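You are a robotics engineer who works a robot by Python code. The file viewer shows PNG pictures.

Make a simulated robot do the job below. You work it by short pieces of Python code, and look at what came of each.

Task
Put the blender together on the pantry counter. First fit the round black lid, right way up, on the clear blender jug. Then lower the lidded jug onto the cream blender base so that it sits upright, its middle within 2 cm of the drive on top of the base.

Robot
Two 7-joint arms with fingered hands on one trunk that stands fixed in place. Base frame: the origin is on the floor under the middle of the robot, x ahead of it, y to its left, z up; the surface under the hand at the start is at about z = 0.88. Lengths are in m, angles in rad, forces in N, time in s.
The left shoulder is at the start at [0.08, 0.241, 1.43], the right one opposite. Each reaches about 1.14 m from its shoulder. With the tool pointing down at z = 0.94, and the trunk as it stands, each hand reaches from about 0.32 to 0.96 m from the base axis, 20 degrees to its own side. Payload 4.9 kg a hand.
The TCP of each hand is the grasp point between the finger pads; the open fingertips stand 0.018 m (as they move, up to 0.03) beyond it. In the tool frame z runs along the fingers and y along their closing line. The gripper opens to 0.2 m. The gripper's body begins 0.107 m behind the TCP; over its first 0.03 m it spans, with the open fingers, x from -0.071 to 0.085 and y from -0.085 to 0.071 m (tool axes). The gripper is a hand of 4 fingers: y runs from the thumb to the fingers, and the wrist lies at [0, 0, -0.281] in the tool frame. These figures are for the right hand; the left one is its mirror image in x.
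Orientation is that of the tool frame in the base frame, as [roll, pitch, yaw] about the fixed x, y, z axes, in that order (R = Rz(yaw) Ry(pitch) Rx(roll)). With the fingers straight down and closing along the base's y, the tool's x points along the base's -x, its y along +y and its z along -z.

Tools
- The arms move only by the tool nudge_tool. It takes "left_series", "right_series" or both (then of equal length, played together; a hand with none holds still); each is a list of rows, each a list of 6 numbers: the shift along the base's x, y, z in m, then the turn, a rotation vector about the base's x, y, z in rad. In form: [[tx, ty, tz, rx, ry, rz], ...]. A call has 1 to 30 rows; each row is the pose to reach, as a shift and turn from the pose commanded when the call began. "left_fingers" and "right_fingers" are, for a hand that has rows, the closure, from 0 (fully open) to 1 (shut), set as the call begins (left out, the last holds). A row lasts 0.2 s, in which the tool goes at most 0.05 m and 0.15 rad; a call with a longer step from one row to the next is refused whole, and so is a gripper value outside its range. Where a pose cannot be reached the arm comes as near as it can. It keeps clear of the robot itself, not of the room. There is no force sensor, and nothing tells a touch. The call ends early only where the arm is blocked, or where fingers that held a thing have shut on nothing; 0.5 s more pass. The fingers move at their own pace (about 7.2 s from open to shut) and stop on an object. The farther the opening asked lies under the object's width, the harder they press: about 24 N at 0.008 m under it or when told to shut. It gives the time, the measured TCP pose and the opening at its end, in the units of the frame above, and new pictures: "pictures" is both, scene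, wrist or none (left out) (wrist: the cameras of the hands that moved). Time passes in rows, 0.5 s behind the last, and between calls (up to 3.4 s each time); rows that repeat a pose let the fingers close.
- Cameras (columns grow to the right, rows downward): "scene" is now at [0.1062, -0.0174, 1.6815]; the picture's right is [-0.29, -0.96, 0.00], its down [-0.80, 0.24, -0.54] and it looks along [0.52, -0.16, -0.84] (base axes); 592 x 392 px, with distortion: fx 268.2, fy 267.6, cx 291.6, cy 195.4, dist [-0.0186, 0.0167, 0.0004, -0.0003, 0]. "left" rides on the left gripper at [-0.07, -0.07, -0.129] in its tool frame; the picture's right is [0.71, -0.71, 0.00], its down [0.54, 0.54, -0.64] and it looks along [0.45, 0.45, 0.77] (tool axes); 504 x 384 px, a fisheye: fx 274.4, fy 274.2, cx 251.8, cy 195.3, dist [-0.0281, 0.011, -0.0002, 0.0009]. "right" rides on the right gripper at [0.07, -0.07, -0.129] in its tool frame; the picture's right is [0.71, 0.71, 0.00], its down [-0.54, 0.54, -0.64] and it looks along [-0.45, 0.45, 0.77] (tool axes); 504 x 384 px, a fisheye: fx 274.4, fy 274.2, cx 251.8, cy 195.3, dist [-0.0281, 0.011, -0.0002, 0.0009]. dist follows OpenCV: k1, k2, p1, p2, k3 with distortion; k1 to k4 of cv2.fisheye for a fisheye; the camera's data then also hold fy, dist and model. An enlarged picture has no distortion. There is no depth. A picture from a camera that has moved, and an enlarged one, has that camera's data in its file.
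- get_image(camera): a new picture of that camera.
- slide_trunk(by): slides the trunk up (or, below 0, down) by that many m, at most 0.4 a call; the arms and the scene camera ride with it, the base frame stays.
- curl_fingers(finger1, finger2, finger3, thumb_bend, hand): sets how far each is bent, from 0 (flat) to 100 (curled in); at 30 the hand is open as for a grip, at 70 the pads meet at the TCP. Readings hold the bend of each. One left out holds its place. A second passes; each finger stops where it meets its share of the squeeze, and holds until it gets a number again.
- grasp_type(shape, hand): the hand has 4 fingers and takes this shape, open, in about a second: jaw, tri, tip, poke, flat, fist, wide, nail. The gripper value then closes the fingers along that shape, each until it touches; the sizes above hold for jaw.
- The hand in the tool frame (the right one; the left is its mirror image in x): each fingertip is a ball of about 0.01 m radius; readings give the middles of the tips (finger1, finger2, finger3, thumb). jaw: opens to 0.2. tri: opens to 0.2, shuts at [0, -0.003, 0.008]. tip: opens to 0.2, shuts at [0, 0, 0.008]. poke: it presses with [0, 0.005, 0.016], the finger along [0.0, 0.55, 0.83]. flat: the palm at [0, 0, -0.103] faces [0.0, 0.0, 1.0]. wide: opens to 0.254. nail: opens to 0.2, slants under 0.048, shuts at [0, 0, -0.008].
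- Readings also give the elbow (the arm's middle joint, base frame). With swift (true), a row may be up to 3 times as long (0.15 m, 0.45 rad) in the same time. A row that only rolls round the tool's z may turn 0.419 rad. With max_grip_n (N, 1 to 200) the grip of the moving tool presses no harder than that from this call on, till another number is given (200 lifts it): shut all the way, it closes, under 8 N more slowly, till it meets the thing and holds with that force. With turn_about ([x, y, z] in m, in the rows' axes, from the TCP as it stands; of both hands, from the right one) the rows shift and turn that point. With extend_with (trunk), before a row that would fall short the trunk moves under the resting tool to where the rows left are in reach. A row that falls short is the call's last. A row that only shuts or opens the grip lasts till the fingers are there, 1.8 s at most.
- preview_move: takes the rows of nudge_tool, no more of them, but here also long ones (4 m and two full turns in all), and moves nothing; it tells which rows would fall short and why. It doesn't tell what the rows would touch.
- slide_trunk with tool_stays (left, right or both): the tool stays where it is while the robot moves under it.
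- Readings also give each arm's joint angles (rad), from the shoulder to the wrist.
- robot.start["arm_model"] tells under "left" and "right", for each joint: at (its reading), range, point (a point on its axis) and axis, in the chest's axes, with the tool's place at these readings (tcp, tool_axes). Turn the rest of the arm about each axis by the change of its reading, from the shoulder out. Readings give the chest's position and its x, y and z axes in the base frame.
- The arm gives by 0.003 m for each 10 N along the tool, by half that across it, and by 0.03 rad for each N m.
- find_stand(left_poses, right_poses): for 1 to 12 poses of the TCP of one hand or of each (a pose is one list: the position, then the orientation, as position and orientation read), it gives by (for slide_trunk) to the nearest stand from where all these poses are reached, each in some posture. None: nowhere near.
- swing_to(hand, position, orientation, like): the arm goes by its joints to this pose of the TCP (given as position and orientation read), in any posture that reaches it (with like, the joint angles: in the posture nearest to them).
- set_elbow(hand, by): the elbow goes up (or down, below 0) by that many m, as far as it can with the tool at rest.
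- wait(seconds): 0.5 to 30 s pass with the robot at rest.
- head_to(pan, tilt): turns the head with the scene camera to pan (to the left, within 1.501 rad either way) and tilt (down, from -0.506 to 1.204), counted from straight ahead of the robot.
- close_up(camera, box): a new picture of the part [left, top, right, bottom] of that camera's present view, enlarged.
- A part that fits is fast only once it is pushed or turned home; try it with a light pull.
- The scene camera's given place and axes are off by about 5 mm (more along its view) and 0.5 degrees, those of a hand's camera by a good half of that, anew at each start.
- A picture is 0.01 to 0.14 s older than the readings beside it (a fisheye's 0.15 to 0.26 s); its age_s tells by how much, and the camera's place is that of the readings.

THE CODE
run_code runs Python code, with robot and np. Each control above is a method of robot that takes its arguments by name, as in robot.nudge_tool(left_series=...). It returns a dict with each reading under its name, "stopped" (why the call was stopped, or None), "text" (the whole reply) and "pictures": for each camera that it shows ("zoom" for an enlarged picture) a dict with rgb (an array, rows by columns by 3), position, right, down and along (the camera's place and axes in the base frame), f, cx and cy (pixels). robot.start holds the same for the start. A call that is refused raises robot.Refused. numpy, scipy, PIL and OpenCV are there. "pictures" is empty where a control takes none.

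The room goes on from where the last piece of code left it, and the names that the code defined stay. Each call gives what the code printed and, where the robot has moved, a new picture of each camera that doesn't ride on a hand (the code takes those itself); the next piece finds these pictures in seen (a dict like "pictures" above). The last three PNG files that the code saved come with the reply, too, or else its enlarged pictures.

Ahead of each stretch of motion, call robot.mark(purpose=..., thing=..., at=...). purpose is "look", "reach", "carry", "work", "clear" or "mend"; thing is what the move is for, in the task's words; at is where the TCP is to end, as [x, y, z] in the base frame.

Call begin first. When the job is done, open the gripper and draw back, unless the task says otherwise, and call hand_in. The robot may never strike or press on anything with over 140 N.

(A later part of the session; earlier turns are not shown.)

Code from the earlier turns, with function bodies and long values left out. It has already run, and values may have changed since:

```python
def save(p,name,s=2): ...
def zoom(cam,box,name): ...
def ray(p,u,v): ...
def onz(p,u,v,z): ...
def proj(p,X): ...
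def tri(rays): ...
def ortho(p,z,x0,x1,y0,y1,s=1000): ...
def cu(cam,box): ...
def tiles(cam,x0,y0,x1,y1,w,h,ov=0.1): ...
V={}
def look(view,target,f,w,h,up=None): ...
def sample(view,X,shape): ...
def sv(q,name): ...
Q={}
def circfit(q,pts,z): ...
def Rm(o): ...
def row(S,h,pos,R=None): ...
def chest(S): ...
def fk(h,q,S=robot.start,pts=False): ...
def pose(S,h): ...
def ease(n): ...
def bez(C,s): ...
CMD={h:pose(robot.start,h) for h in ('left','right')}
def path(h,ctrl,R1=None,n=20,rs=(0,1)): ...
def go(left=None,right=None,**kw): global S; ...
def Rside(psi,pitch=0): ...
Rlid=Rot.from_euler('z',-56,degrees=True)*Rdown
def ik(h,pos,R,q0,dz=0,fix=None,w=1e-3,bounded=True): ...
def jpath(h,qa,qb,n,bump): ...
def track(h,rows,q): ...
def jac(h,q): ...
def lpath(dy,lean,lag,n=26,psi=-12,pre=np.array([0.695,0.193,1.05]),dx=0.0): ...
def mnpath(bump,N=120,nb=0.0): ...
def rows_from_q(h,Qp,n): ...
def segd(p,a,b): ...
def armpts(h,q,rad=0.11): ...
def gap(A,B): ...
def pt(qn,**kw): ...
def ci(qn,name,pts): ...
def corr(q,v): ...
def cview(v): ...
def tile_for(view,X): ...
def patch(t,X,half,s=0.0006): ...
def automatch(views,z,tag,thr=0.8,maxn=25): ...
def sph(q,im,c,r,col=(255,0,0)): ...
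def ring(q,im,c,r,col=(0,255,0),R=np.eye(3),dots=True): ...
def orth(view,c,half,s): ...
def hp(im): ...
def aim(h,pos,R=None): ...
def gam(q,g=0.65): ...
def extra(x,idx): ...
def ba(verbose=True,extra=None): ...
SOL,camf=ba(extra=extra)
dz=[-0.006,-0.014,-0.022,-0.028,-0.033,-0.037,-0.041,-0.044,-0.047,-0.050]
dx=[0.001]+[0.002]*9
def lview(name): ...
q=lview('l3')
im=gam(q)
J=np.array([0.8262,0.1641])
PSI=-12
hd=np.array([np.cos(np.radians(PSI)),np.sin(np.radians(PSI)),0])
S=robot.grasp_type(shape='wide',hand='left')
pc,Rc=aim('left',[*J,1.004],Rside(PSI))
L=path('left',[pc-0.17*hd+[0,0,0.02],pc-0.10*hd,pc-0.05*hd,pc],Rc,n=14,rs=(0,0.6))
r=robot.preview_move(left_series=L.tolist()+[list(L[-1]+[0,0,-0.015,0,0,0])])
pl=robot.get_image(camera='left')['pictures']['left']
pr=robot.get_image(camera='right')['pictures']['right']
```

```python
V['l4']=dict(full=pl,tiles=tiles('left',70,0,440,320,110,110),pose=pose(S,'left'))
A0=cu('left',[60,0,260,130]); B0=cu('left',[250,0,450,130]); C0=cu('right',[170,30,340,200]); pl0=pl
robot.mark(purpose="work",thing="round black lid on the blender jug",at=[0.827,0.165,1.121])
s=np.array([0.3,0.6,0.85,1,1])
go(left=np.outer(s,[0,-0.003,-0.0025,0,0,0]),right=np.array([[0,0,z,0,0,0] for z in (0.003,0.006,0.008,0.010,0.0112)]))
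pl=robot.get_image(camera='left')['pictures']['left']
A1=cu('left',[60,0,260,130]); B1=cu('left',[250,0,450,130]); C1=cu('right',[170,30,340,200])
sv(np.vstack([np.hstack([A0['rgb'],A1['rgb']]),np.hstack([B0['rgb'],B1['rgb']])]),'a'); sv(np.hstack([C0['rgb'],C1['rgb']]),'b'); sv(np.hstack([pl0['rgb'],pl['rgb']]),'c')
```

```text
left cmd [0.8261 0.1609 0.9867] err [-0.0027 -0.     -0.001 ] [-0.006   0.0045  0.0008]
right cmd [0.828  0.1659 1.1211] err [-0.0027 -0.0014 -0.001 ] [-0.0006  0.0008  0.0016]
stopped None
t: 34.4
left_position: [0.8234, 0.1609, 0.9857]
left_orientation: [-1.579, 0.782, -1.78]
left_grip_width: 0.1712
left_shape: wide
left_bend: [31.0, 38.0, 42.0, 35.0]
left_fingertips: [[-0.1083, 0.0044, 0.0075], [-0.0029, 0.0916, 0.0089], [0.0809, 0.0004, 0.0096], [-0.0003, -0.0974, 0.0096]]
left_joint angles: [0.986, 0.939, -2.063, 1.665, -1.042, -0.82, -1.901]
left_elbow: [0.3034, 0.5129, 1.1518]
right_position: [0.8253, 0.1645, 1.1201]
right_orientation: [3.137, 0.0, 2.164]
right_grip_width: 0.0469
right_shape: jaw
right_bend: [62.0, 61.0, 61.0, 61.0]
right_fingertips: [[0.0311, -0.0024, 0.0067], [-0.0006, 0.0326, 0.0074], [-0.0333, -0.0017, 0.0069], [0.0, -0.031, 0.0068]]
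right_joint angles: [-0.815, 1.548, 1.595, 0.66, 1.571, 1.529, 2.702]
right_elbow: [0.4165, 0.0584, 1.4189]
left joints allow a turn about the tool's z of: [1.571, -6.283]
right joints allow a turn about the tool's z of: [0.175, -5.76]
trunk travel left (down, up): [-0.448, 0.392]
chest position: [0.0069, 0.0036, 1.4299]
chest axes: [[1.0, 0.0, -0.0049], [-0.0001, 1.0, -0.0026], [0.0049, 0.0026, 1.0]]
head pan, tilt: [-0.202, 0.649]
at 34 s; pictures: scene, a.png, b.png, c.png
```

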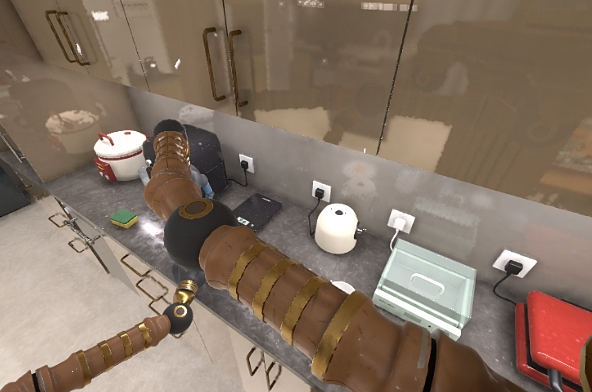

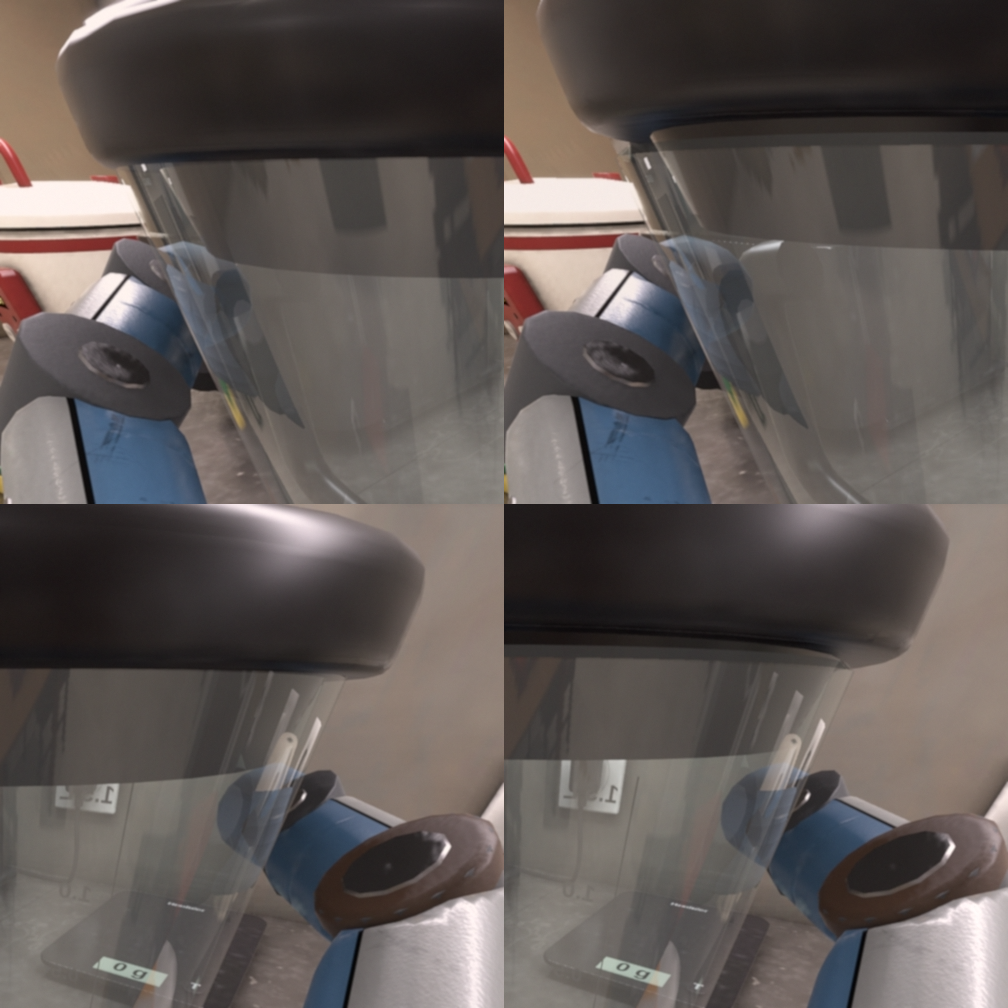

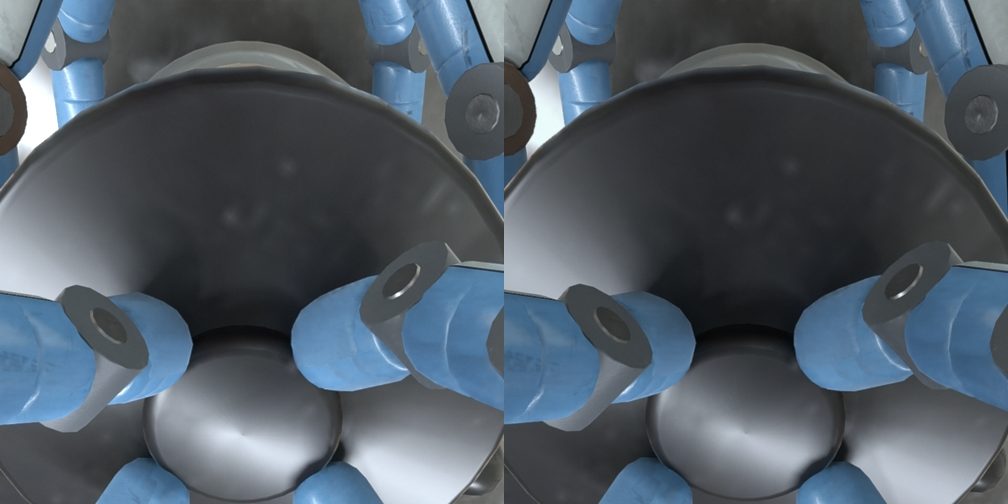

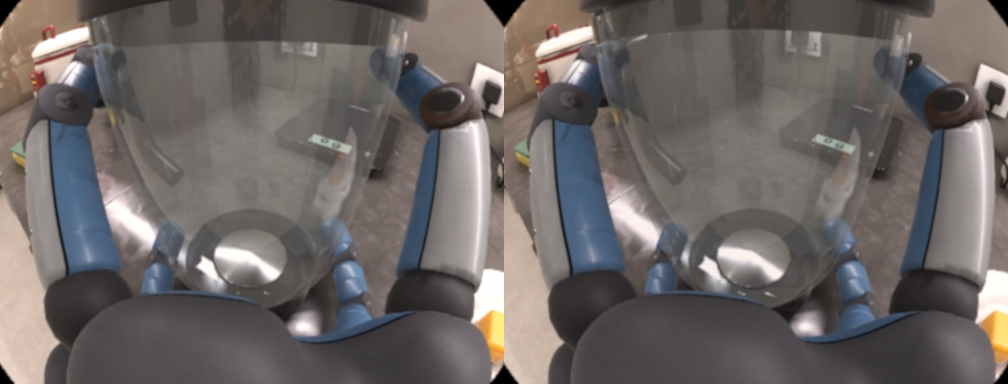

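```python
V['l5']=dict(full=pl,tiles=tiles('left',60,0,440,84,84,84,0.3)+[cu('left',[180,190,320,330])],pose=pose(S,'left'))
for v,n in (('l4','a'),('l5','b')):
    Q['top_'+v]=look(V[v],[0.826,0.164,1.08],1100,1600,520,up=[0,0,1]); sv(gam(Q['top_'+v]),n)
sv(np.hstack([gam(cu('left',[80,0,130,50])),gam(cu('left',[380,0,430,50]))]),'c')
```

```text
at 34 s; pictures: a.png, b.png, c.png
```

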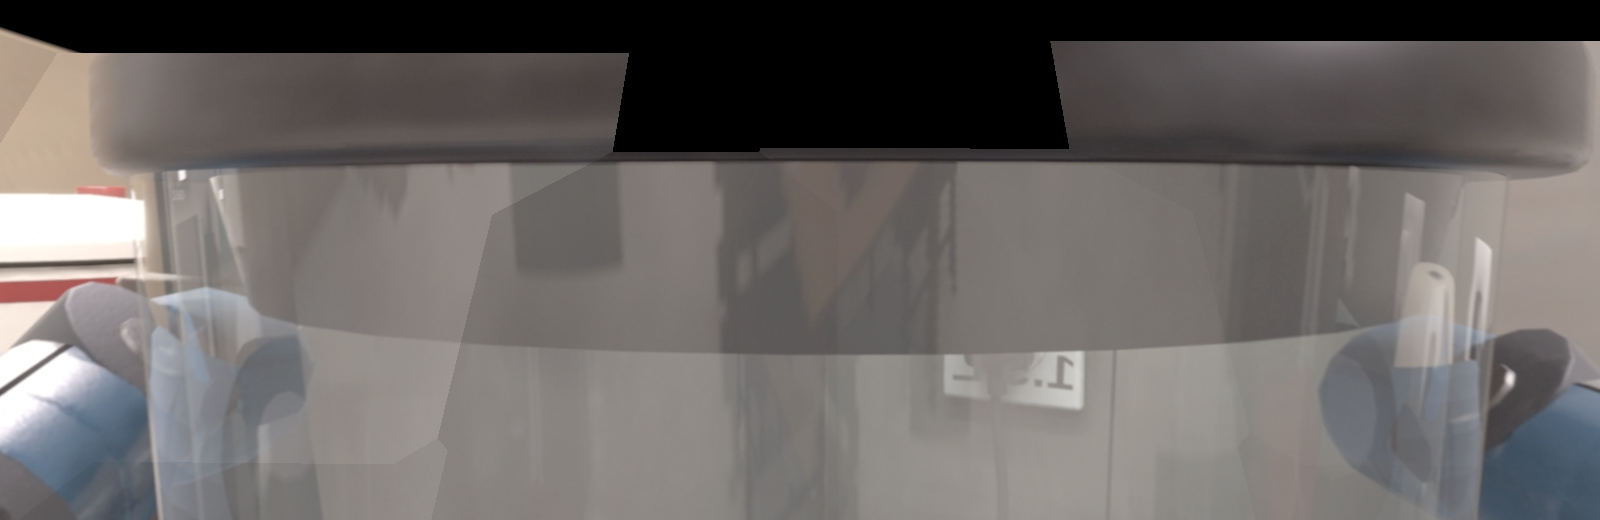

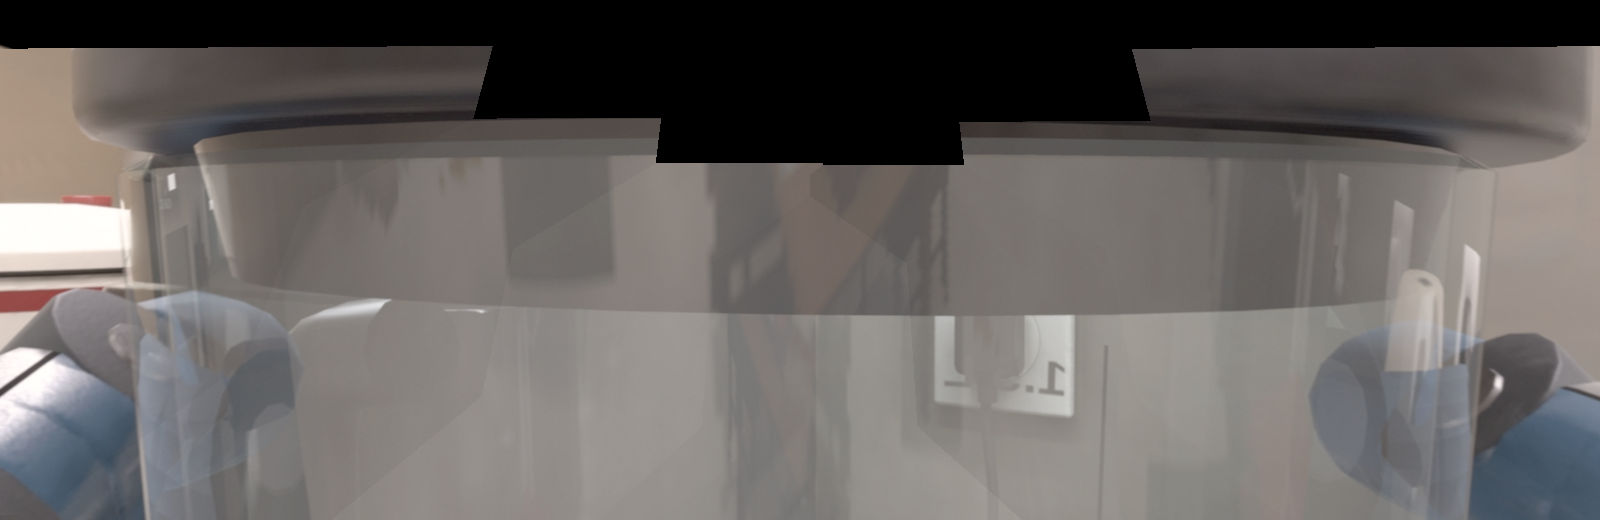

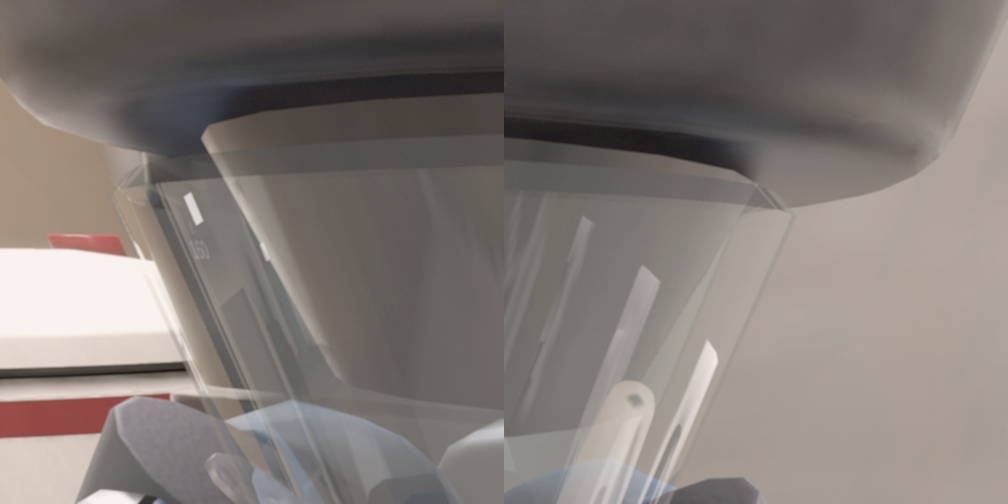

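```python
lf=np.array([-hd[1],hd[0],0]); d=0.0023*hd+0.002*lf
robot.mark(purpose="work",thing="round black lid on the blender jug",at=[0.828,0.166,1.112])
go(right=np.array([[*(d[:2]*a),z,0,0,0] for a,z in ((0.4,0.003),(0.8,0.008),(1,0.012))]))
pl=robot.get_image(camera='left')['pictures']['left']
V['l6']=dict(full=pl,tiles=tiles('left',60,0,440,84,84,84,0.3)+[cu('left',[60,0,260,130]),cu('left',[250,0,450,130])],pose=pose(S,'left'))
Q['top_l6']=look(V['l6'],[0.826,0.164,1.085],1000,1600,520,up=[0,0,1]); sv(gam(Q['top_l6']),'a')
sv(gam(cu('right',[170,20,340,190])),'b')
```

```text
right cmd [0.8307 0.1674 1.1331] err [-0.0013 -0.002   0.0019] [-0.0006  0.0008  0.0016]
stopped None
t: 35.5
left_position: [0.8234, 0.1609, 0.9857]
left_orientation: [-1.579, 0.782, -1.78]
left_grip_width: 0.1711
left_shape: wide
left_bend: [31.0, 37.0, 42.0, 35.0]
left_fingertips: [[-0.1083, 0.0044, 0.0075], [-0.0029, 0.0916, 0.0089], [0.0809, 0.0004, 0.0096], [-0.0003, -0.0974, 0.0096]]
left_joint angles: [0.986, 0.939, -2.063, 1.665, -1.044, -0.819, -1.899]
left_elbow: [0.3034, 0.5129, 1.1518]
right_position: [0.8294, 0.1654, 1.135]
right_orientation: [3.137, 0.0, 2.164]
right_grip_width: 0.0469
right_shape: jaw
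right_bend: [62.0, 61.0, 61.0, 61.0]
right_fingertips: [[0.0311, -0.0024, 0.0067], [0.0015, 0.0317, 0.0065], [-0.0333, -0.0017, 0.0069], [0.0, -0.031, 0.0068]]
right_joint angles: [-0.799, 1.562, 1.59, 0.63, 1.564, 1.543, 2.717]
right_elbow: [0.4255, 0.0512, 1.426]
right joints allow a turn about the tool's z of: [0.175, -5.76]
trunk travel left (down, up): [-0.448, 0.392]
chest position: [0.0069, 0.0035, 1.4299]
chest axes: [[1.0, 0.0, -0.0049], [0.0, 1.0, -0.0026], [0.0049, 0.0026, 1.0]]
head pan, tilt: [-0.202, 0.649]
at 35 s; pictures: scene, a.png, b.png
```

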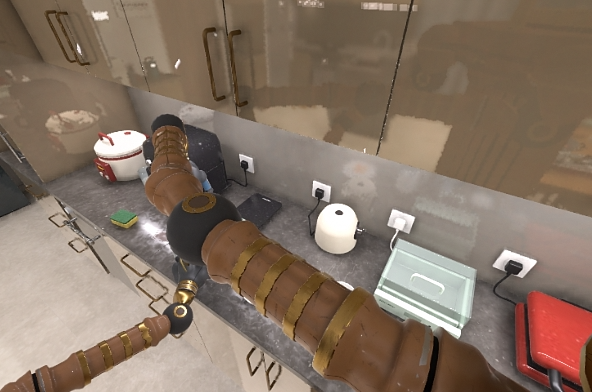

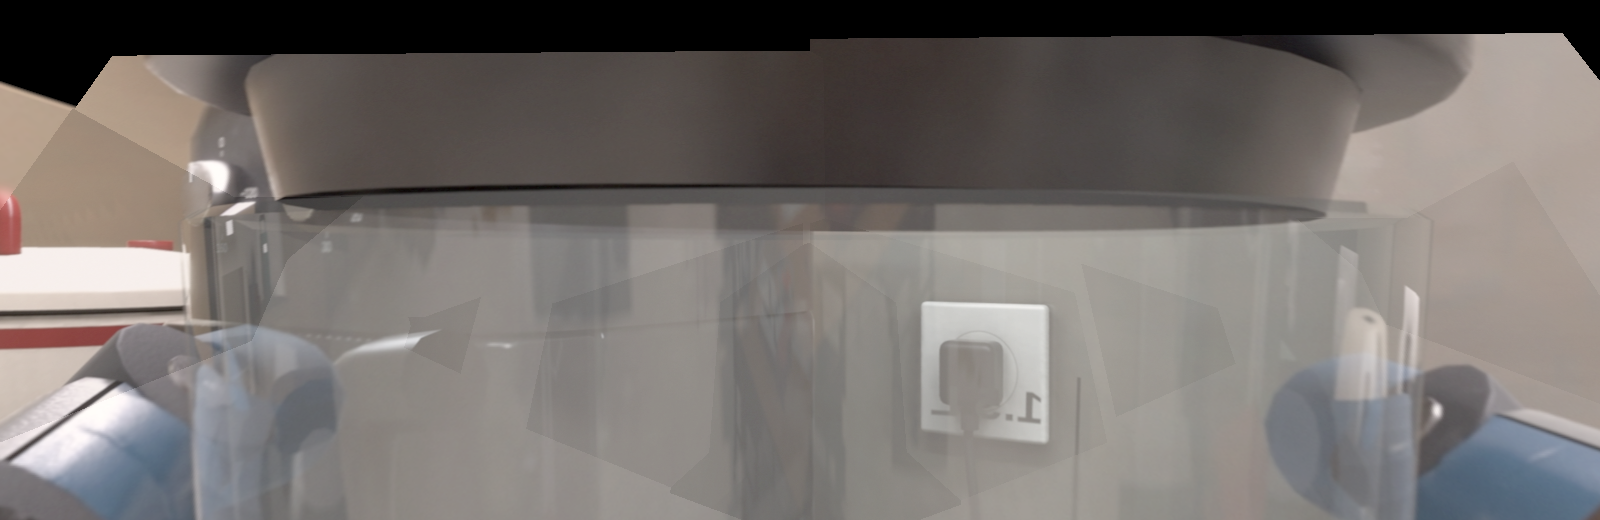

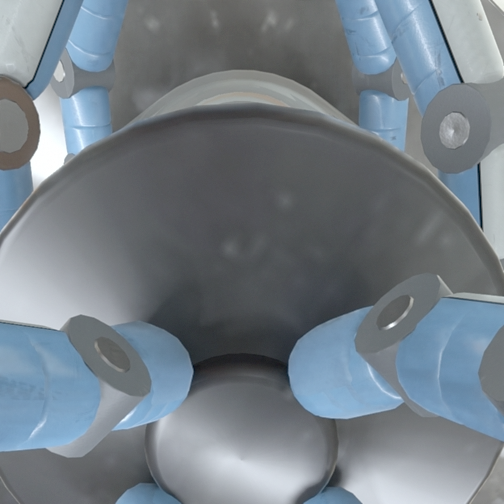

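```python
zs=[-0.004,-0.009,-0.013,-0.017,-0.021,-0.025,-0.028,-0.030]; a=[0.5,1,1,1,1,1,1,1]
go(right=np.array([[*(-0.0007*hd[:2]*k),z,*(-0.014*hd*k)] for k,z in zip(a,zs)]))
def topview(v,n):
    pl=robot.get_image(camera='left')['pictures']['left']
    V[v]=dict(full=pl,tiles=tiles('left',60,0,440,84,84,84,0.3)+[cu('left',[60,0,260,130]),cu('left',[250,0,450,130])],pose=pose(S,'left'))
    Q['top_'+v]=look(V[v],[0.826,0.164,1.085],1000,1600,520,up=[0,0,1]); sv(gam(Q['top_'+v]),n)
topview('l7','a'); sv(gam(cu('right',[170,20,340,190])),'b')
```

```text
right cmd [0.83   0.1675 1.1031] err [-0.0018 -0.0019  0.0149] [ 0.0022 -0.002  -0.0004]
stopped None
t: 37.3
left_position: [0.8234, 0.1606, 0.9858]
left_orientation: [-1.579, 0.78, -1.78]
left_grip_width: 0.171
left_shape: wide
left_bend: [31.0, 37.0, 42.0, 35.0]
left_fingertips: [[-0.1076, 0.0042, 0.0063], [-0.0029, 0.0916, 0.0089], [0.081, 0.0007, 0.0092], [-0.0003, -0.0974, 0.0096]]
left_joint angles: [0.983, 0.937, -2.059, 1.656, -1.045, -0.813, -1.89]
left_elbow: [0.3044, 0.5113, 1.151]
right_position: [0.8282, 0.1656, 1.118]
right_orientation: [-3.14, 0.009, 2.162]
right_grip_width: 0.0474
right_shape: jaw
right_bend: [62.0, 61.0, 61.0, 61.0]
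right_fingertips: [[0.0312, -0.0008, 0.0069], [0.0015, 0.0317, 0.0065], [-0.032, -0.0009, 0.0069], [0.0, -0.031, 0.0068]]
right_joint angles: [-0.78, 1.539, 1.592, 0.581, 1.564, 1.527, 2.749]
right_elbow: [0.4236, 0.044, 1.417]
right joints allow a turn about the tool's z of: [0.175, -5.76]
trunk travel left (down, up): [-0.448, 0.392]
chest position: [0.0034, 0.0041, 1.4308]
chest axes: [[1.0, -0.0001, -0.0026], [0.0001, 1.0, -0.0019], [0.0026, 0.0019, 1.0]]
head pan, tilt: [-0.202, 0.649]
at 37 s; pictures: scene, a.png, b.png
```

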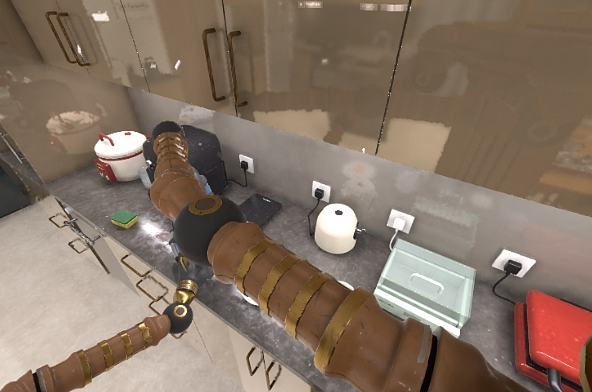

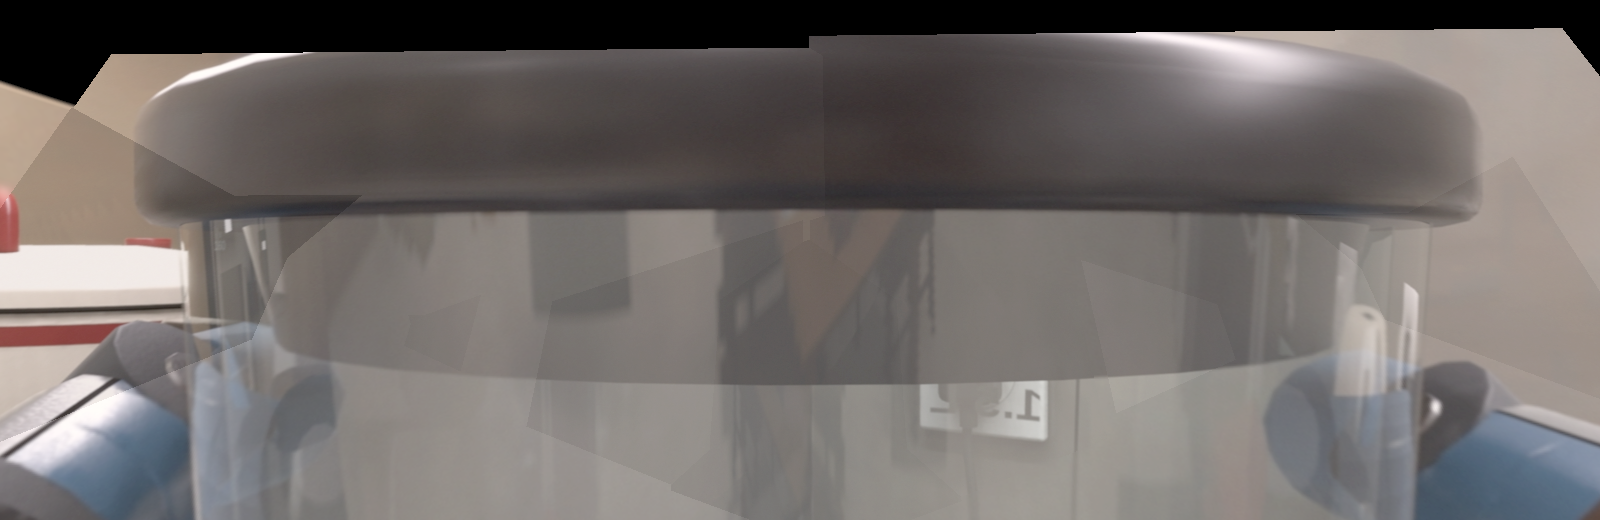

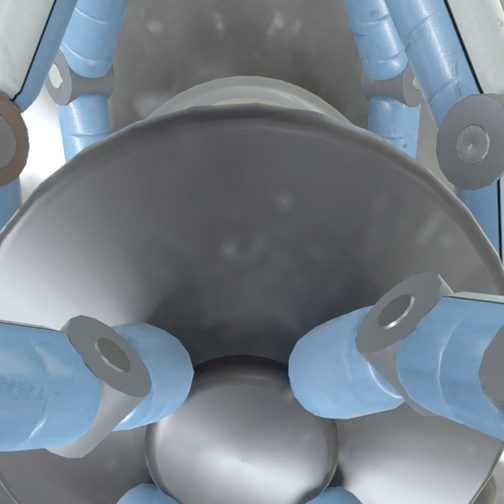

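```python
go(right=np.array([[0,0,z,0,0,0] for z in (0.005,0.010,0.014,0.0165,0.0175)]))
topview('l8','a'); sv(gam(cu('right',[170,20,340,190])),'b')
```

```text
right cmd [0.83   0.1675 1.1206] err [-0.0029 -0.0016  0.0001] [0.0016 0.0025 0.0035]
stopped None
t: 38.5
left_position: [0.8239, 0.1605, 0.9857]
left_orientation: [-1.579, 0.78, -1.78]
left_grip_width: 0.1709
left_shape: wide
left_bend: [31.0, 37.0, 42.0, 35.0]
left_fingertips: [[-0.1088, 0.0035, 0.0058], [-0.0029, 0.0916, 0.0089], [0.081, 0.0007, 0.0092], [-0.0003, -0.0974, 0.0096]]
left_joint angles: [0.984, 0.939, -2.061, 1.663, -1.044, -0.817, -1.895]
left_elbow: [0.3037, 0.511, 1.1512]
right_position: [0.8271, 0.1659, 1.1207]
right_orientation: [-3.136, 0.007, 2.166]
right_grip_width: 0.0474
right_shape: jaw
right_bend: [62.0, 61.0, 61.0, 61.0]
right_fingertips: [[0.0312, -0.0008, 0.0069], [0.0013, 0.0334, 0.0074], [-0.032, -0.0009, 0.0069], [-0.0005, -0.0307, 0.0071]]
right_joint angles: [-0.796, 1.546, 1.592, 0.614, 1.562, 1.534, 2.73]
right_elbow: [0.4245, 0.0498, 1.4203]
right joints allow a turn about the tool's z of: [0.175, -5.76]
trunk travel left (down, up): [-0.448, 0.392]
chest position: [0.0075, 0.0039, 1.4306]
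chest axes: [[1.0, -0.0001, -0.0048], [0.0001, 1.0, -0.0026], [0.0048, 0.0026, 1.0]]
head pan, tilt: [-0.202, 0.649]
at 39 s; pictures: scene, a.png, b.png
```

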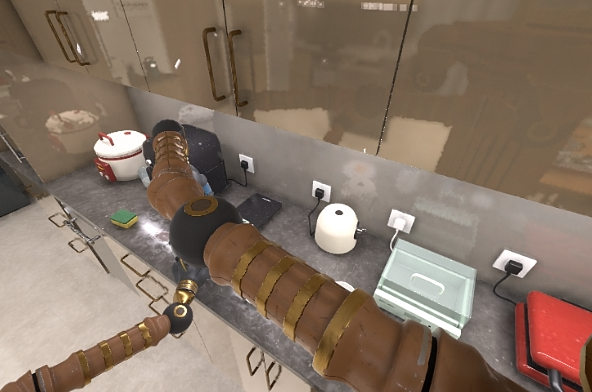

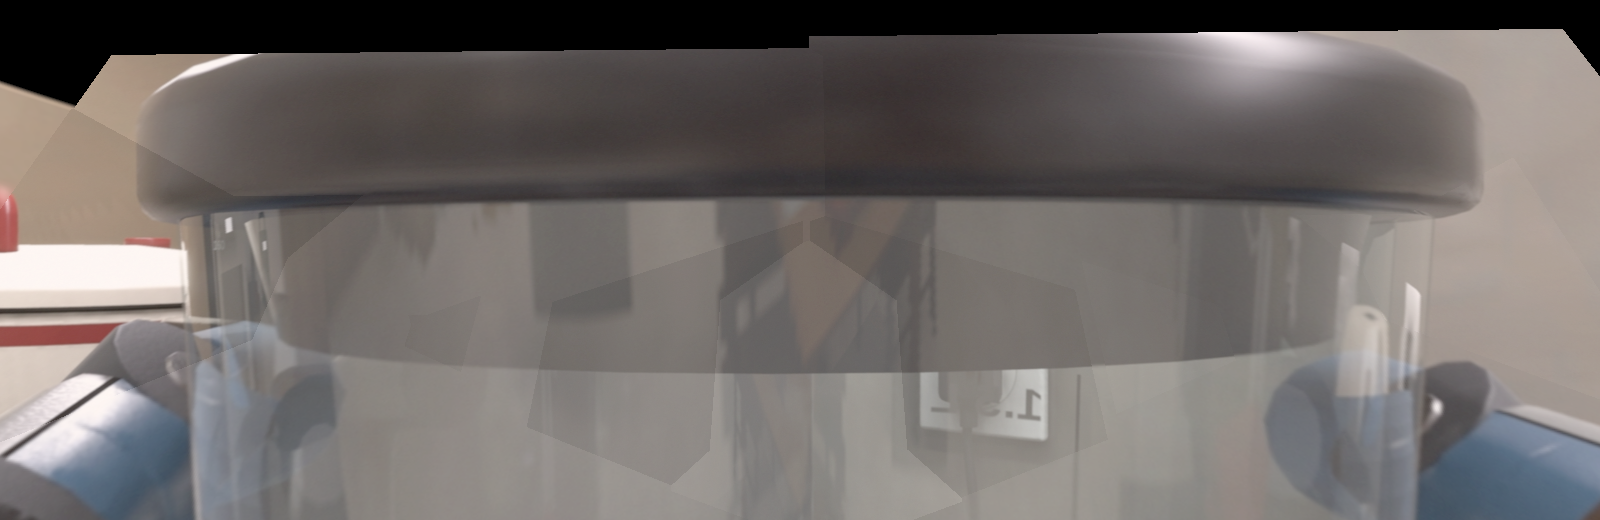

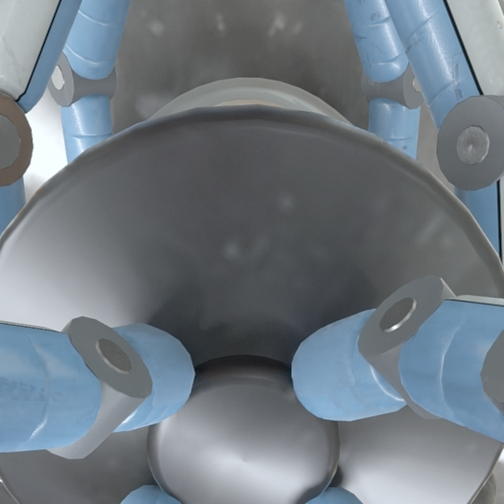

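```python
go(right=np.array([[0,0,z,0,0,0] for z in (0.0015,0.003)]))
topview('l9','a')
```

```text
right cmd [0.83   0.1675 1.1236] err [-0.0015 -0.002   0.001 ] [0.0022 0.0016 0.0005]
stopped None
t: 39.4
left_position: [0.8239, 0.1605, 0.9857]
left_orientation: [-1.579, 0.78, -1.78]
left_grip_width: 0.1709
left_shape: wide
left_bend: [31.0, 37.0, 42.0, 35.0]
left_fingertips: [[-0.1088, 0.0035, 0.0058], [-0.0029, 0.0916, 0.0089], [0.081, 0.0007, 0.0092], [-0.0003, -0.0974, 0.0096]]
left_joint angles: [0.986, 0.939, -2.061, 1.663, -1.044, -0.817, -1.895]
left_elbow: [0.3034, 0.5111, 1.1478]
right_position: [0.8285, 0.1655, 1.1246]
right_orientation: [-3.137, 0.007, 2.163]
right_grip_width: 0.0474
right_shape: jaw
right_bend: [62.0, 61.0, 61.0, 61.0]
right_fingertips: [[0.0312, -0.0008, 0.0069], [0.0013, 0.0334, 0.0074], [-0.032, -0.0009, 0.0069], [-0.0005, -0.0307, 0.0071]]
right_joint angles: [-0.792, 1.55, 1.59, 0.607, 1.559, 1.539, 2.735]
right_elbow: [0.42, 0.0499, 1.4219]
right joints allow a turn about the tool's z of: [0.175, -5.76]
trunk travel left (down, up): [-0.448, 0.392]
chest position: [0.0076, 0.0036, 1.4307]
chest axes: [[1.0, 0.0, -0.0049], [0.0, 1.0, -0.0025], [0.0049, 0.0025, 1.0]]
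head pan, tilt: [-0.202, 0.649]
at 39 s; pictures: scene, a.png
```

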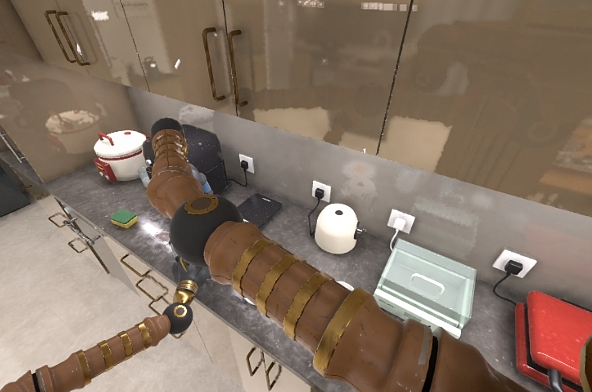

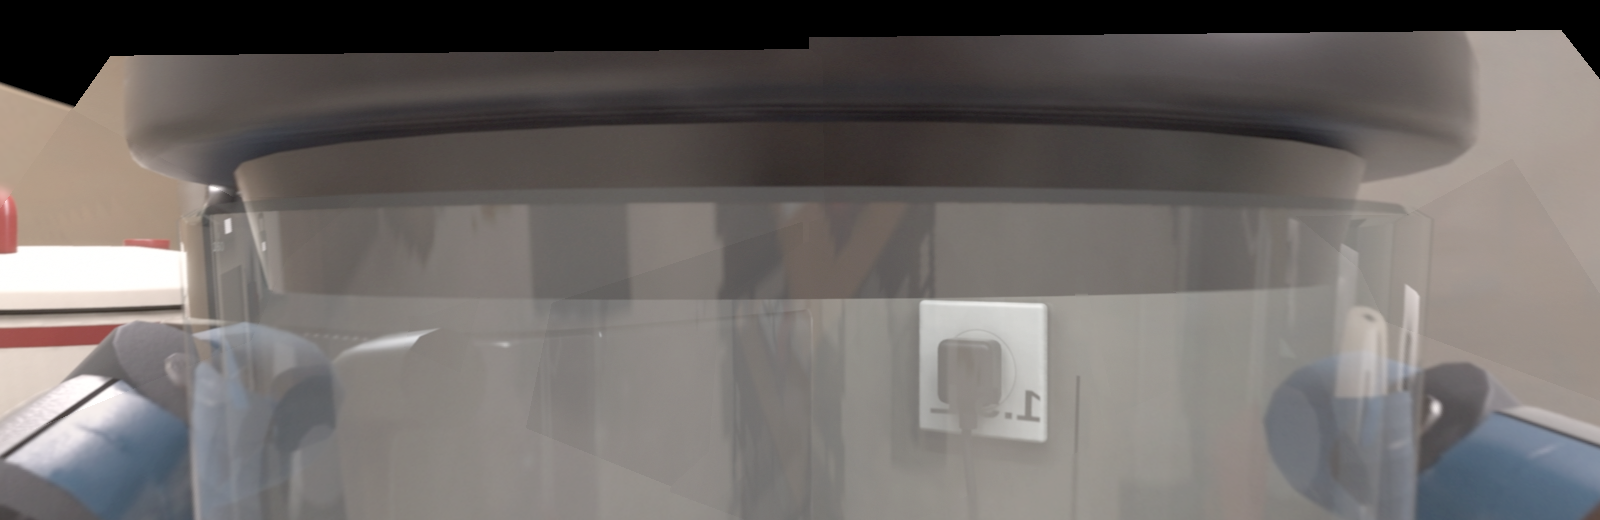

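```python
zs=[0.005,0.011,0.013,0.009,0.003,-0.002,-0.007,-0.012,-0.017,-0.021,-0.023]
go(right=np.array([[*((0.0003*hd-0.0005*lf)[:2]),z,0,0,0] for z in zs]))
topview('l10','a')
if not S['stopped']:
    go(right=np.array([[0,0,z,0,0,0] for z in (0.005,0.010,0.014,0.017,0.019,0.020,0.0203,0.0203,0.0203)]))
    topview('l11','b')
```

```text
right cmd [0.8302 0.167  1.1006] err [-0.0009 -0.0024  0.0164] [ 0.0032 -0.0052 -0.0004]
stopped None
t: 41.9
left_position: [0.8239, 0.1606, 0.9857]
left_orientation: [-1.579, 0.78, -1.78]
left_grip_width: 0.171
left_shape: wide
left_bend: [31.0, 37.0, 42.0, 35.0]
left_fingertips: [[-0.109, 0.0041, 0.0063], [-0.0029, 0.0916, 0.0089], [0.081, 0.0007, 0.0092], [-0.0003, -0.0974, 0.0096]]
left_joint angles: [0.981, 0.937, -2.058, 1.653, -1.045, -0.812, -1.888]
left_elbow: [0.3053, 0.5102, 1.1509]
right_position: [0.8293, 0.1646, 1.117]
right_orientation: [3.14, 0.01, 2.162]
right_grip_width: 0.0477
right_shape: jaw
right_bend: [62.0, 61.0, 61.0, 61.0]
right_fingertips: [[0.0312, -0.0008, 0.0069], [0.0014, 0.0323, 0.0066], [-0.032, -0.0009, 0.0069], [-0.0005, -0.0307, 0.0071]]
right_joint angles: [-0.777, 1.539, 1.593, 0.578, 1.562, 1.524, 2.747]
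right_elbow: [0.4277, 0.0429, 1.4169]
right joints allow a turn about the tool's z of: [0.175, -5.76]
trunk travel left (down, up): [-0.448, 0.392]
chest position: [0.0034, 0.0031, 1.4317]
chest axes: [[1.0, 0.0, -0.0022], [0.0, 1.0, -0.0019], [0.0022, 0.0019, 1.0]]
head pan, tilt: [-0.202, 0.649]
right cmd [0.8302 0.167  1.1209] err [-0.0023 -0.0019  0.0011] [0.0033 0.0036 0.0015]
stopped None
t: 43.8
left_position: [0.8269, 0.1601, 0.9862]
left_orientation: [-1.579, 0.78, -1.78]
left_grip_width: 0.1709
left_shape: wide
left_bend: [31.0, 37.0, 42.0, 35.0]
left_fingertips: [[-0.1085, 0.0027, 0.0058], [-0.0029, 0.0916, 0.0089], [0.081, 0.0007, 0.0092], [-0.0003, -0.0974, 0.0096]]
left_joint angles: [0.986, 0.939, -2.061, 1.663, -1.044, -0.817, -1.895]
left_elbow: [0.3036, 0.512, 1.1503]
right_position: [0.8279, 0.1651, 1.122]
right_orientation: [-3.136, 0.005, 2.164]
right_grip_width: 0.0472
right_shape: jaw
right_bend: [62.0, 61.0, 61.0, 61.0]
right_fingertips: [[0.0312, -0.0008, 0.0069], [0.0009, 0.0331, 0.0064], [-0.032, -0.0009, 0.0069], [-0.0005, -0.0307, 0.0071]]
right_joint angles: [-0.792, 1.548, 1.593, 0.609, 1.559, 1.534, 2.731]
right_elbow: [0.4226, 0.0488, 1.4184]
right joints allow a turn about the tool's z of: [0.175, -5.76]
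trunk travel left (down, up): [-0.448, 0.392]
chest position: [0.0064, 0.0037, 1.4314]
chest axes: [[1.0, 0.0, -0.005], [0.0, 1.0, -0.0025], [0.005, 0.0025, 1.0]]
head pan, tilt: [-0.202, 0.649]
at 44 s; pictures: scene, a.png, b.png
```

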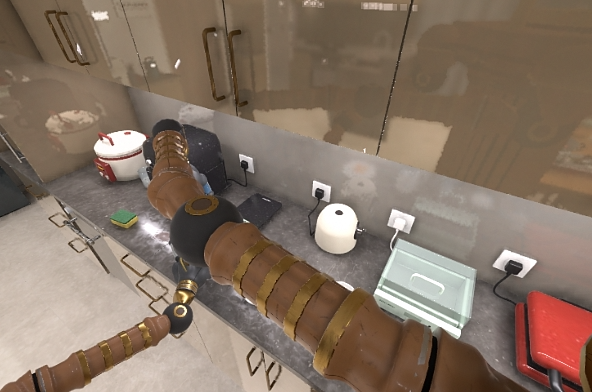

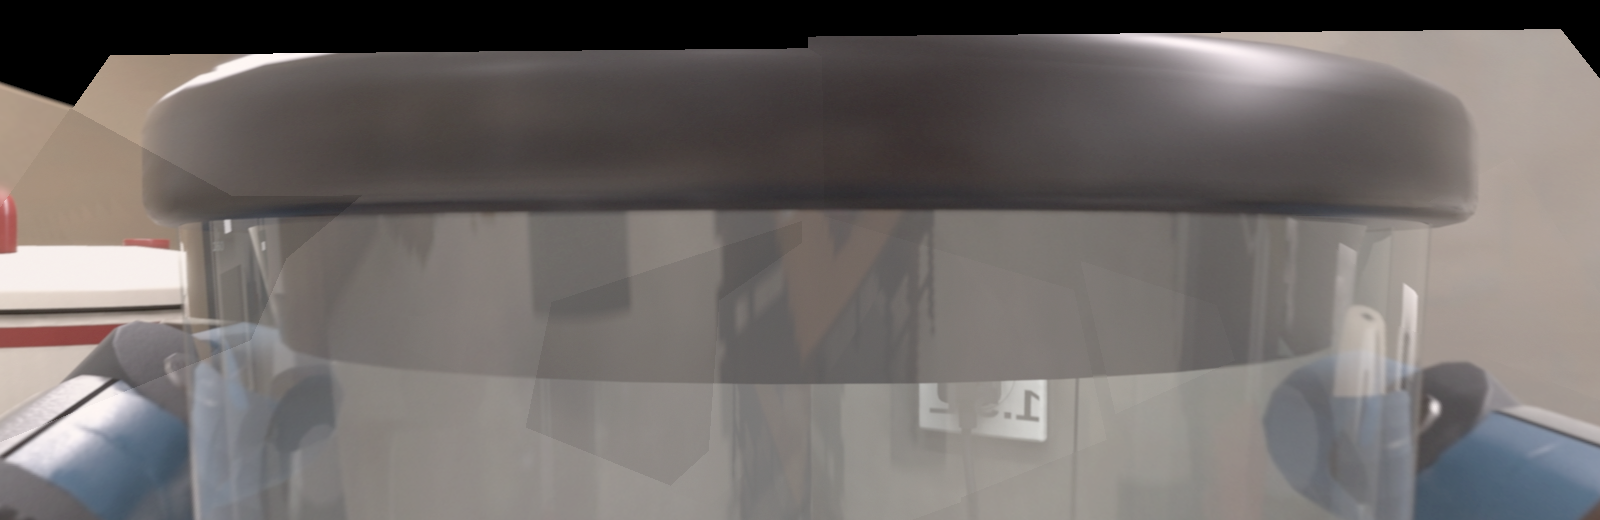

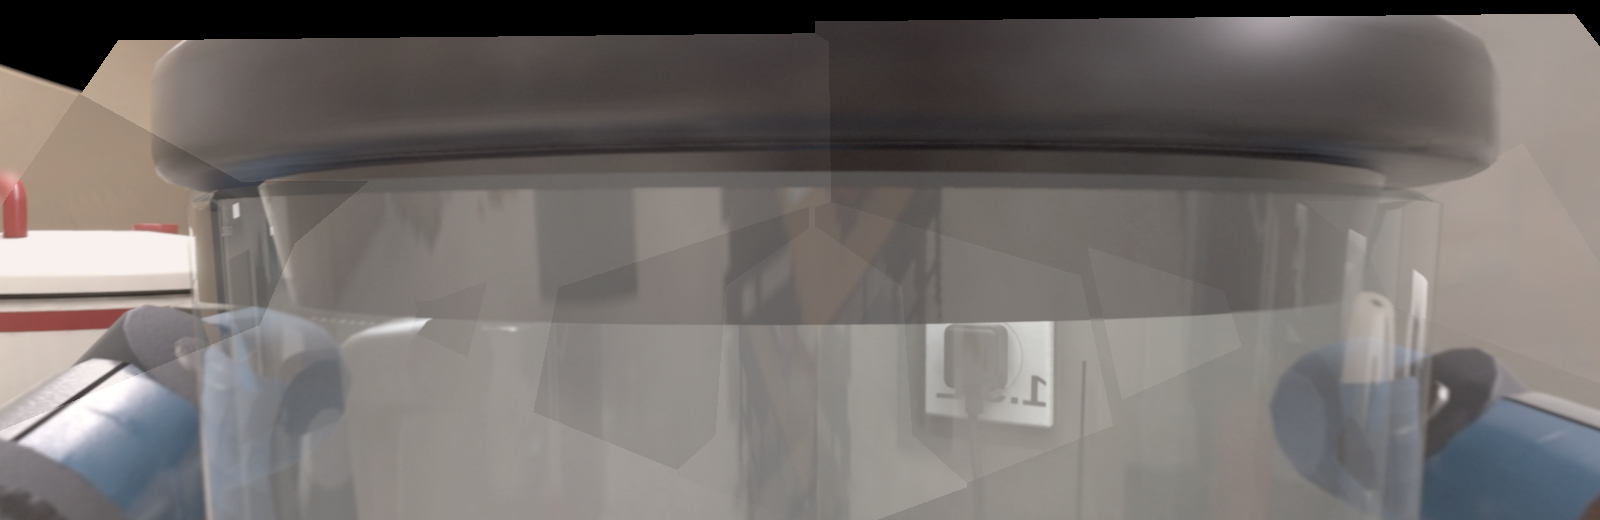

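```python
zs=[0.006,0.013,0.015,0.010,0.004,-0.002,-0.007,-0.012,-0.016,-0.018,-0.018,-0.012,-0.006,-0.0035]
go(right=np.array([[*((0.0003*lf)[:2]),z,0,0,0] for z in zs]))
if not S['stopped']:
    park=np.array([0.42,-0.23,1.33])
    robot.mark(purpose="clear",thing="round black lid",at=park.tolist())
    go(right=np.zeros((1,6)),right_fingers=0.68)
    topview('l12','a'); sv(gam(cu('right',[150,20,360,230])),'b')
    p0=CMD['right'][0]
    Rr=path('right',[p0+[0,0,0.10],p0+[-0.03,0.0,0.16],[0.55,-0.02,1.30],park],Rlid,n=22)
    r=robot.preview_move(right_series=Rr.tolist()); print(r['text'])
    T=track('right',Rr,np.array(S['right_joint angles'])); print([round(((armpts('right',q,0.095)[0]@n)+armpts('right',q)[1])[armpts('right',q)[0][:,2]>1.34].max(),3) for q in T[::3]],T[-1])
    if 'every row is in reach' in r['text'] and S['right_grip_width']>0.058:
        go(right=Rr,right_fingers=0.5)
        pr=robot.get_image(camera='right')['pictures']['right']; save(pr,'right.png')
        topview('l13','a')
```

```text
right cmd [0.8302 0.1673 1.1174] err [-0.0012 -0.002   0.0015] [ 0.0047 -0.0003  0.0016]
stopped None
t: 46.9
left_position: [0.8271, 0.1599, 0.9861]
left_orientation: [-1.579, 0.78, -1.78]
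left_grip_width: 0.171
left_shape: wide
left_bend: [31.0, 37.0, 42.0, 35.0]
left_fingertips: [[-0.1085, 0.0027, 0.0058], [-0.0029, 0.0916, 0.0089], [0.0814, -0.0003, 0.009], [-0.0003, -0.0974, 0.0096]]
left_joint angles: [0.984, 0.939, -2.061, 1.663, -1.042, -0.817, -1.895]
left_elbow: [0.3044, 0.5133, 1.1523]
right_position: [0.829, 0.1653, 1.1189]
right_orientation: [-3.14, 0.006, 2.164]
right_grip_width: 0.0472
right_shape: jaw
right_bend: [62.0, 61.0, 61.0, 61.0]
right_fingertips: [[0.0312, -0.0008, 0.0069], [0.0009, 0.0331, 0.0064], [-0.032, -0.0009, 0.0069], [-0.0005, -0.0307, 0.0071]]
right_joint angles: [-0.792, 1.545, 1.597, 0.607, 1.559, 1.529, 2.733]
right_elbow: [0.4217, 0.0463, 1.4209]
right joints allow a turn about the tool's z of: [0.175, -5.76]
trunk travel left (down, up): [-0.448, 0.392]
chest position: [0.0062, 0.0037, 1.4312]
chest axes: [[1.0, -0.0001, -0.0048], [0.0001, 1.0, -0.0024], [0.0048, 0.0024, 1.0]]
head pan, tilt: [-0.202, 0.649]
right cmd [0.8302 0.1673 1.1174] err [-0.0017 -0.0021  0.001 ] [0.0008 0.0019 0.0005]
stopped None
t: 48.1
left_position: [0.8271, 0.1599, 0.9861]
left_orientation: [-1.579, 0.78, -1.78]
left_grip_width: 0.171
left_shape: wide
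left_bend: [31.0, 37.0, 42.0, 35.0]
left_fingertips: [[-0.1085, 0.0027, 0.0058], [-0.0029, 0.0916, 0.0089], [0.0814, -0.0003, 0.009], [-0.0003, -0.0974, 0.0096]]
left_joint angles: [0.984, 0.939, -2.061, 1.663, -1.044, -0.817, -1.895]
left_elbow: [0.3044, 0.5133, 1.1523]
right_position: [0.8285, 0.1652, 1.1184]
right_orientation: [-3.136, 0.008, 2.163]
right_grip_width: 0.0651
right_shape: jaw
right_bend: [58.0, 57.0, 57.0, 57.0]
right_fingertips: [[0.041, 0.0005, 0.008], [0.0, 0.0423, 0.0076], [-0.0405, 0.0001, 0.008], [0.0001, -0.0416, 0.0084]]
right_joint angles: [-0.792, 1.545, 1.597, 0.607, 1.559, 1.531, 2.733]
right_elbow: [0.4217, 0.0463, 1.4209]
right joints allow a turn about the tool's z of: [0.175, -5.76]
trunk travel left (down, up): [-0.448, 0.392]
chest position: [0.0063, 0.0037, 1.4314]
chest axes: [[1.0, 0.0, -0.0049], [0.0, 1.0, -0.0024], [0.0049, 0.0024, 1.0]]
head pan, tilt: [-0.202, 0.649]
right max step 0.057 0.001
every row is in reach
right fingertips at the last pose, as now bent (base frame): [[0.395, -0.198, 1.322], [0.453, -0.208, 1.322], [0.441, -0.266, 1.322], [0.384, -0.255, 1.322]]
Traceback (most recent call last):
  File "code37", line 12, in <module>
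    T=track('right',Rr,np.array(S['right_joint angles'])); print([round(((armpts('right',q,0.095)[0]@n)+armpts('right',q)[1])[armpts('right',q)[0][:,2]>1.34].max(),3) for q in T[::3]],T[-1])
                                                                          ~~~~~~~~~~~~~~~~~~~~~~~~~~^~
numpy._core._exceptions._UFuncNoLoopError: ufunc 'matmul' did not contain a loop with signature matching types (dtype('float64'), dtype('<U1')) -> None
at 48 s; pictures: scene, a.png, b.png
```

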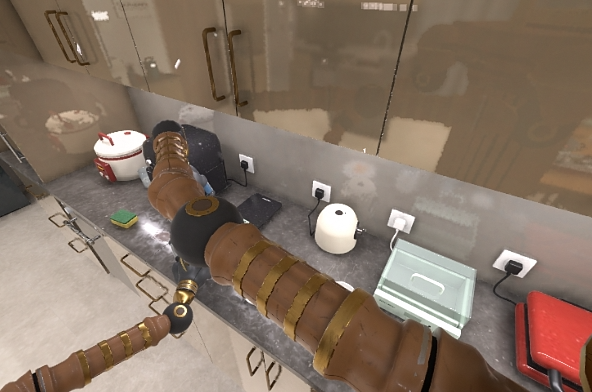

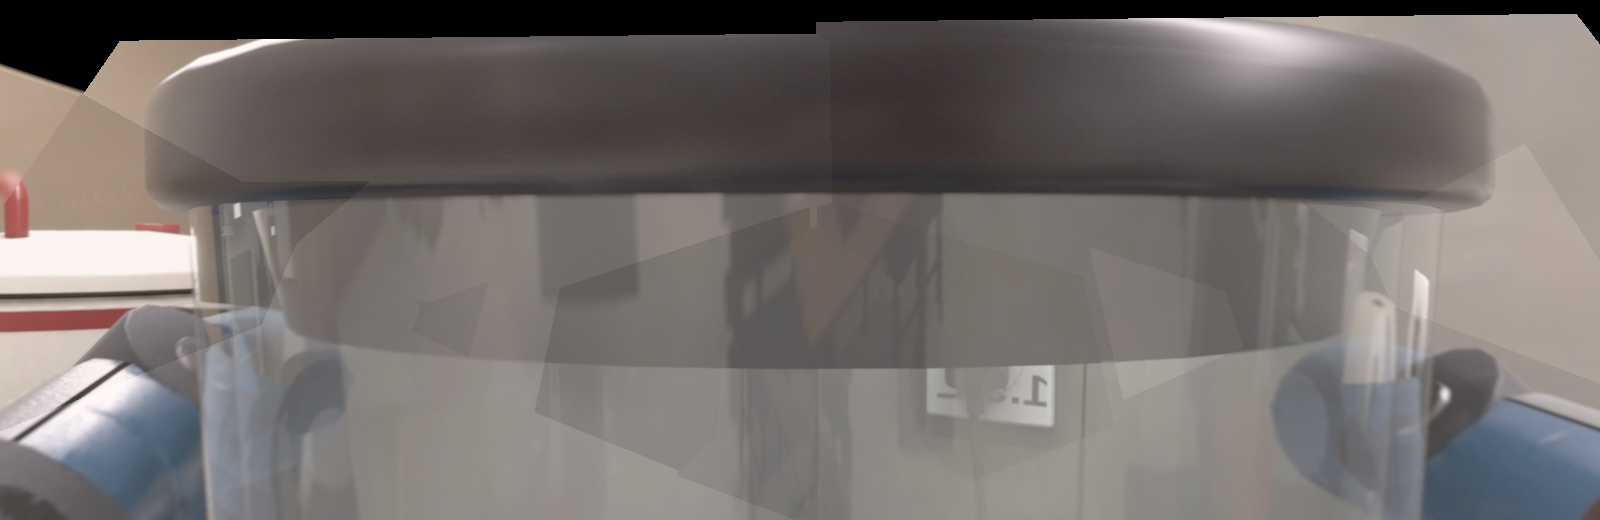

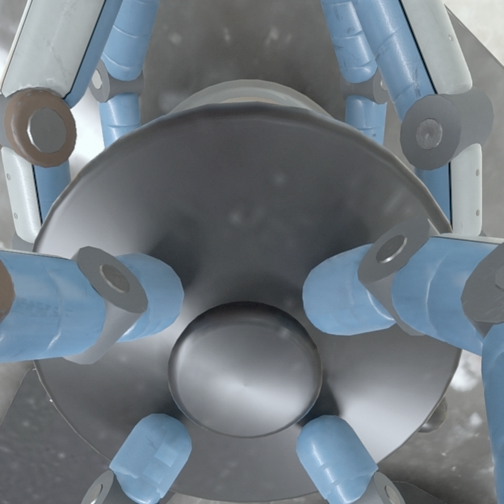

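```python
NW=np.array([0.7027,-0.7115,0])
p0=CMD['right'][0]
Rr=path('right',[p0+[0,0,0.09],p0+[-0.08,-0.04,0.15],[0.53,-0.07,1.30],park],Rlid,n=22)
r=robot.preview_move(right_series=Rr.tolist()); print(r['text'])
T=track('right',Rr,np.array(S['right_joint angles'])); nn=[]
for q in T:
    A,B=armpts('right',q,0.095); nn.append(((A@NW)+B)[A[:,2]>1.34].max())
print(np.round(nn,3),T[-1])
if 'every row is in reach' in r['text'] and max(nn)<0.59:
    go(right=Rr,right_fingers=0.5)
    pr=robot.get_image(camera='right')['pictures']['right']; save(pr,'right.png')
    pl=robot.get_image(camera='left')['pictures']['left']; save(pl,'left.png')
    sv(cu('scene',[140,190,270,276]),'a')
```

```text
right max step 0.0544 0.001
every row is in reach
right fingertips at the last pose, as now bent (base frame): [[0.395, -0.198, 1.322], [0.453, -0.208, 1.322], [0.441, -0.266, 1.322], [0.384, -0.255, 1.322]]
[0.516 0.516 0.516 0.515 0.514 0.512 0.51  0.522 0.519 0.515 0.512 0.509
 0.541 0.54  0.541 0.543 0.546 0.55  0.554 0.558 0.56  0.561] [-1.2669  1.919   1.1695  2.4254  1.046   1.5546  1.3224]
Traceback (most recent call last):
  File "code38", line 11, in <module>
    go(right=Rr,right_fingers=0.5)
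    ~~^^^^^^^^^^^^^^^^^^^^^^^^^^^^
  File "code9", line 25, in go
    S=robot.nudge_tool(**a,**kw)
Refused: row 13 steps farther than a row can; nothing moved
at 48 s; pictures: scene
```

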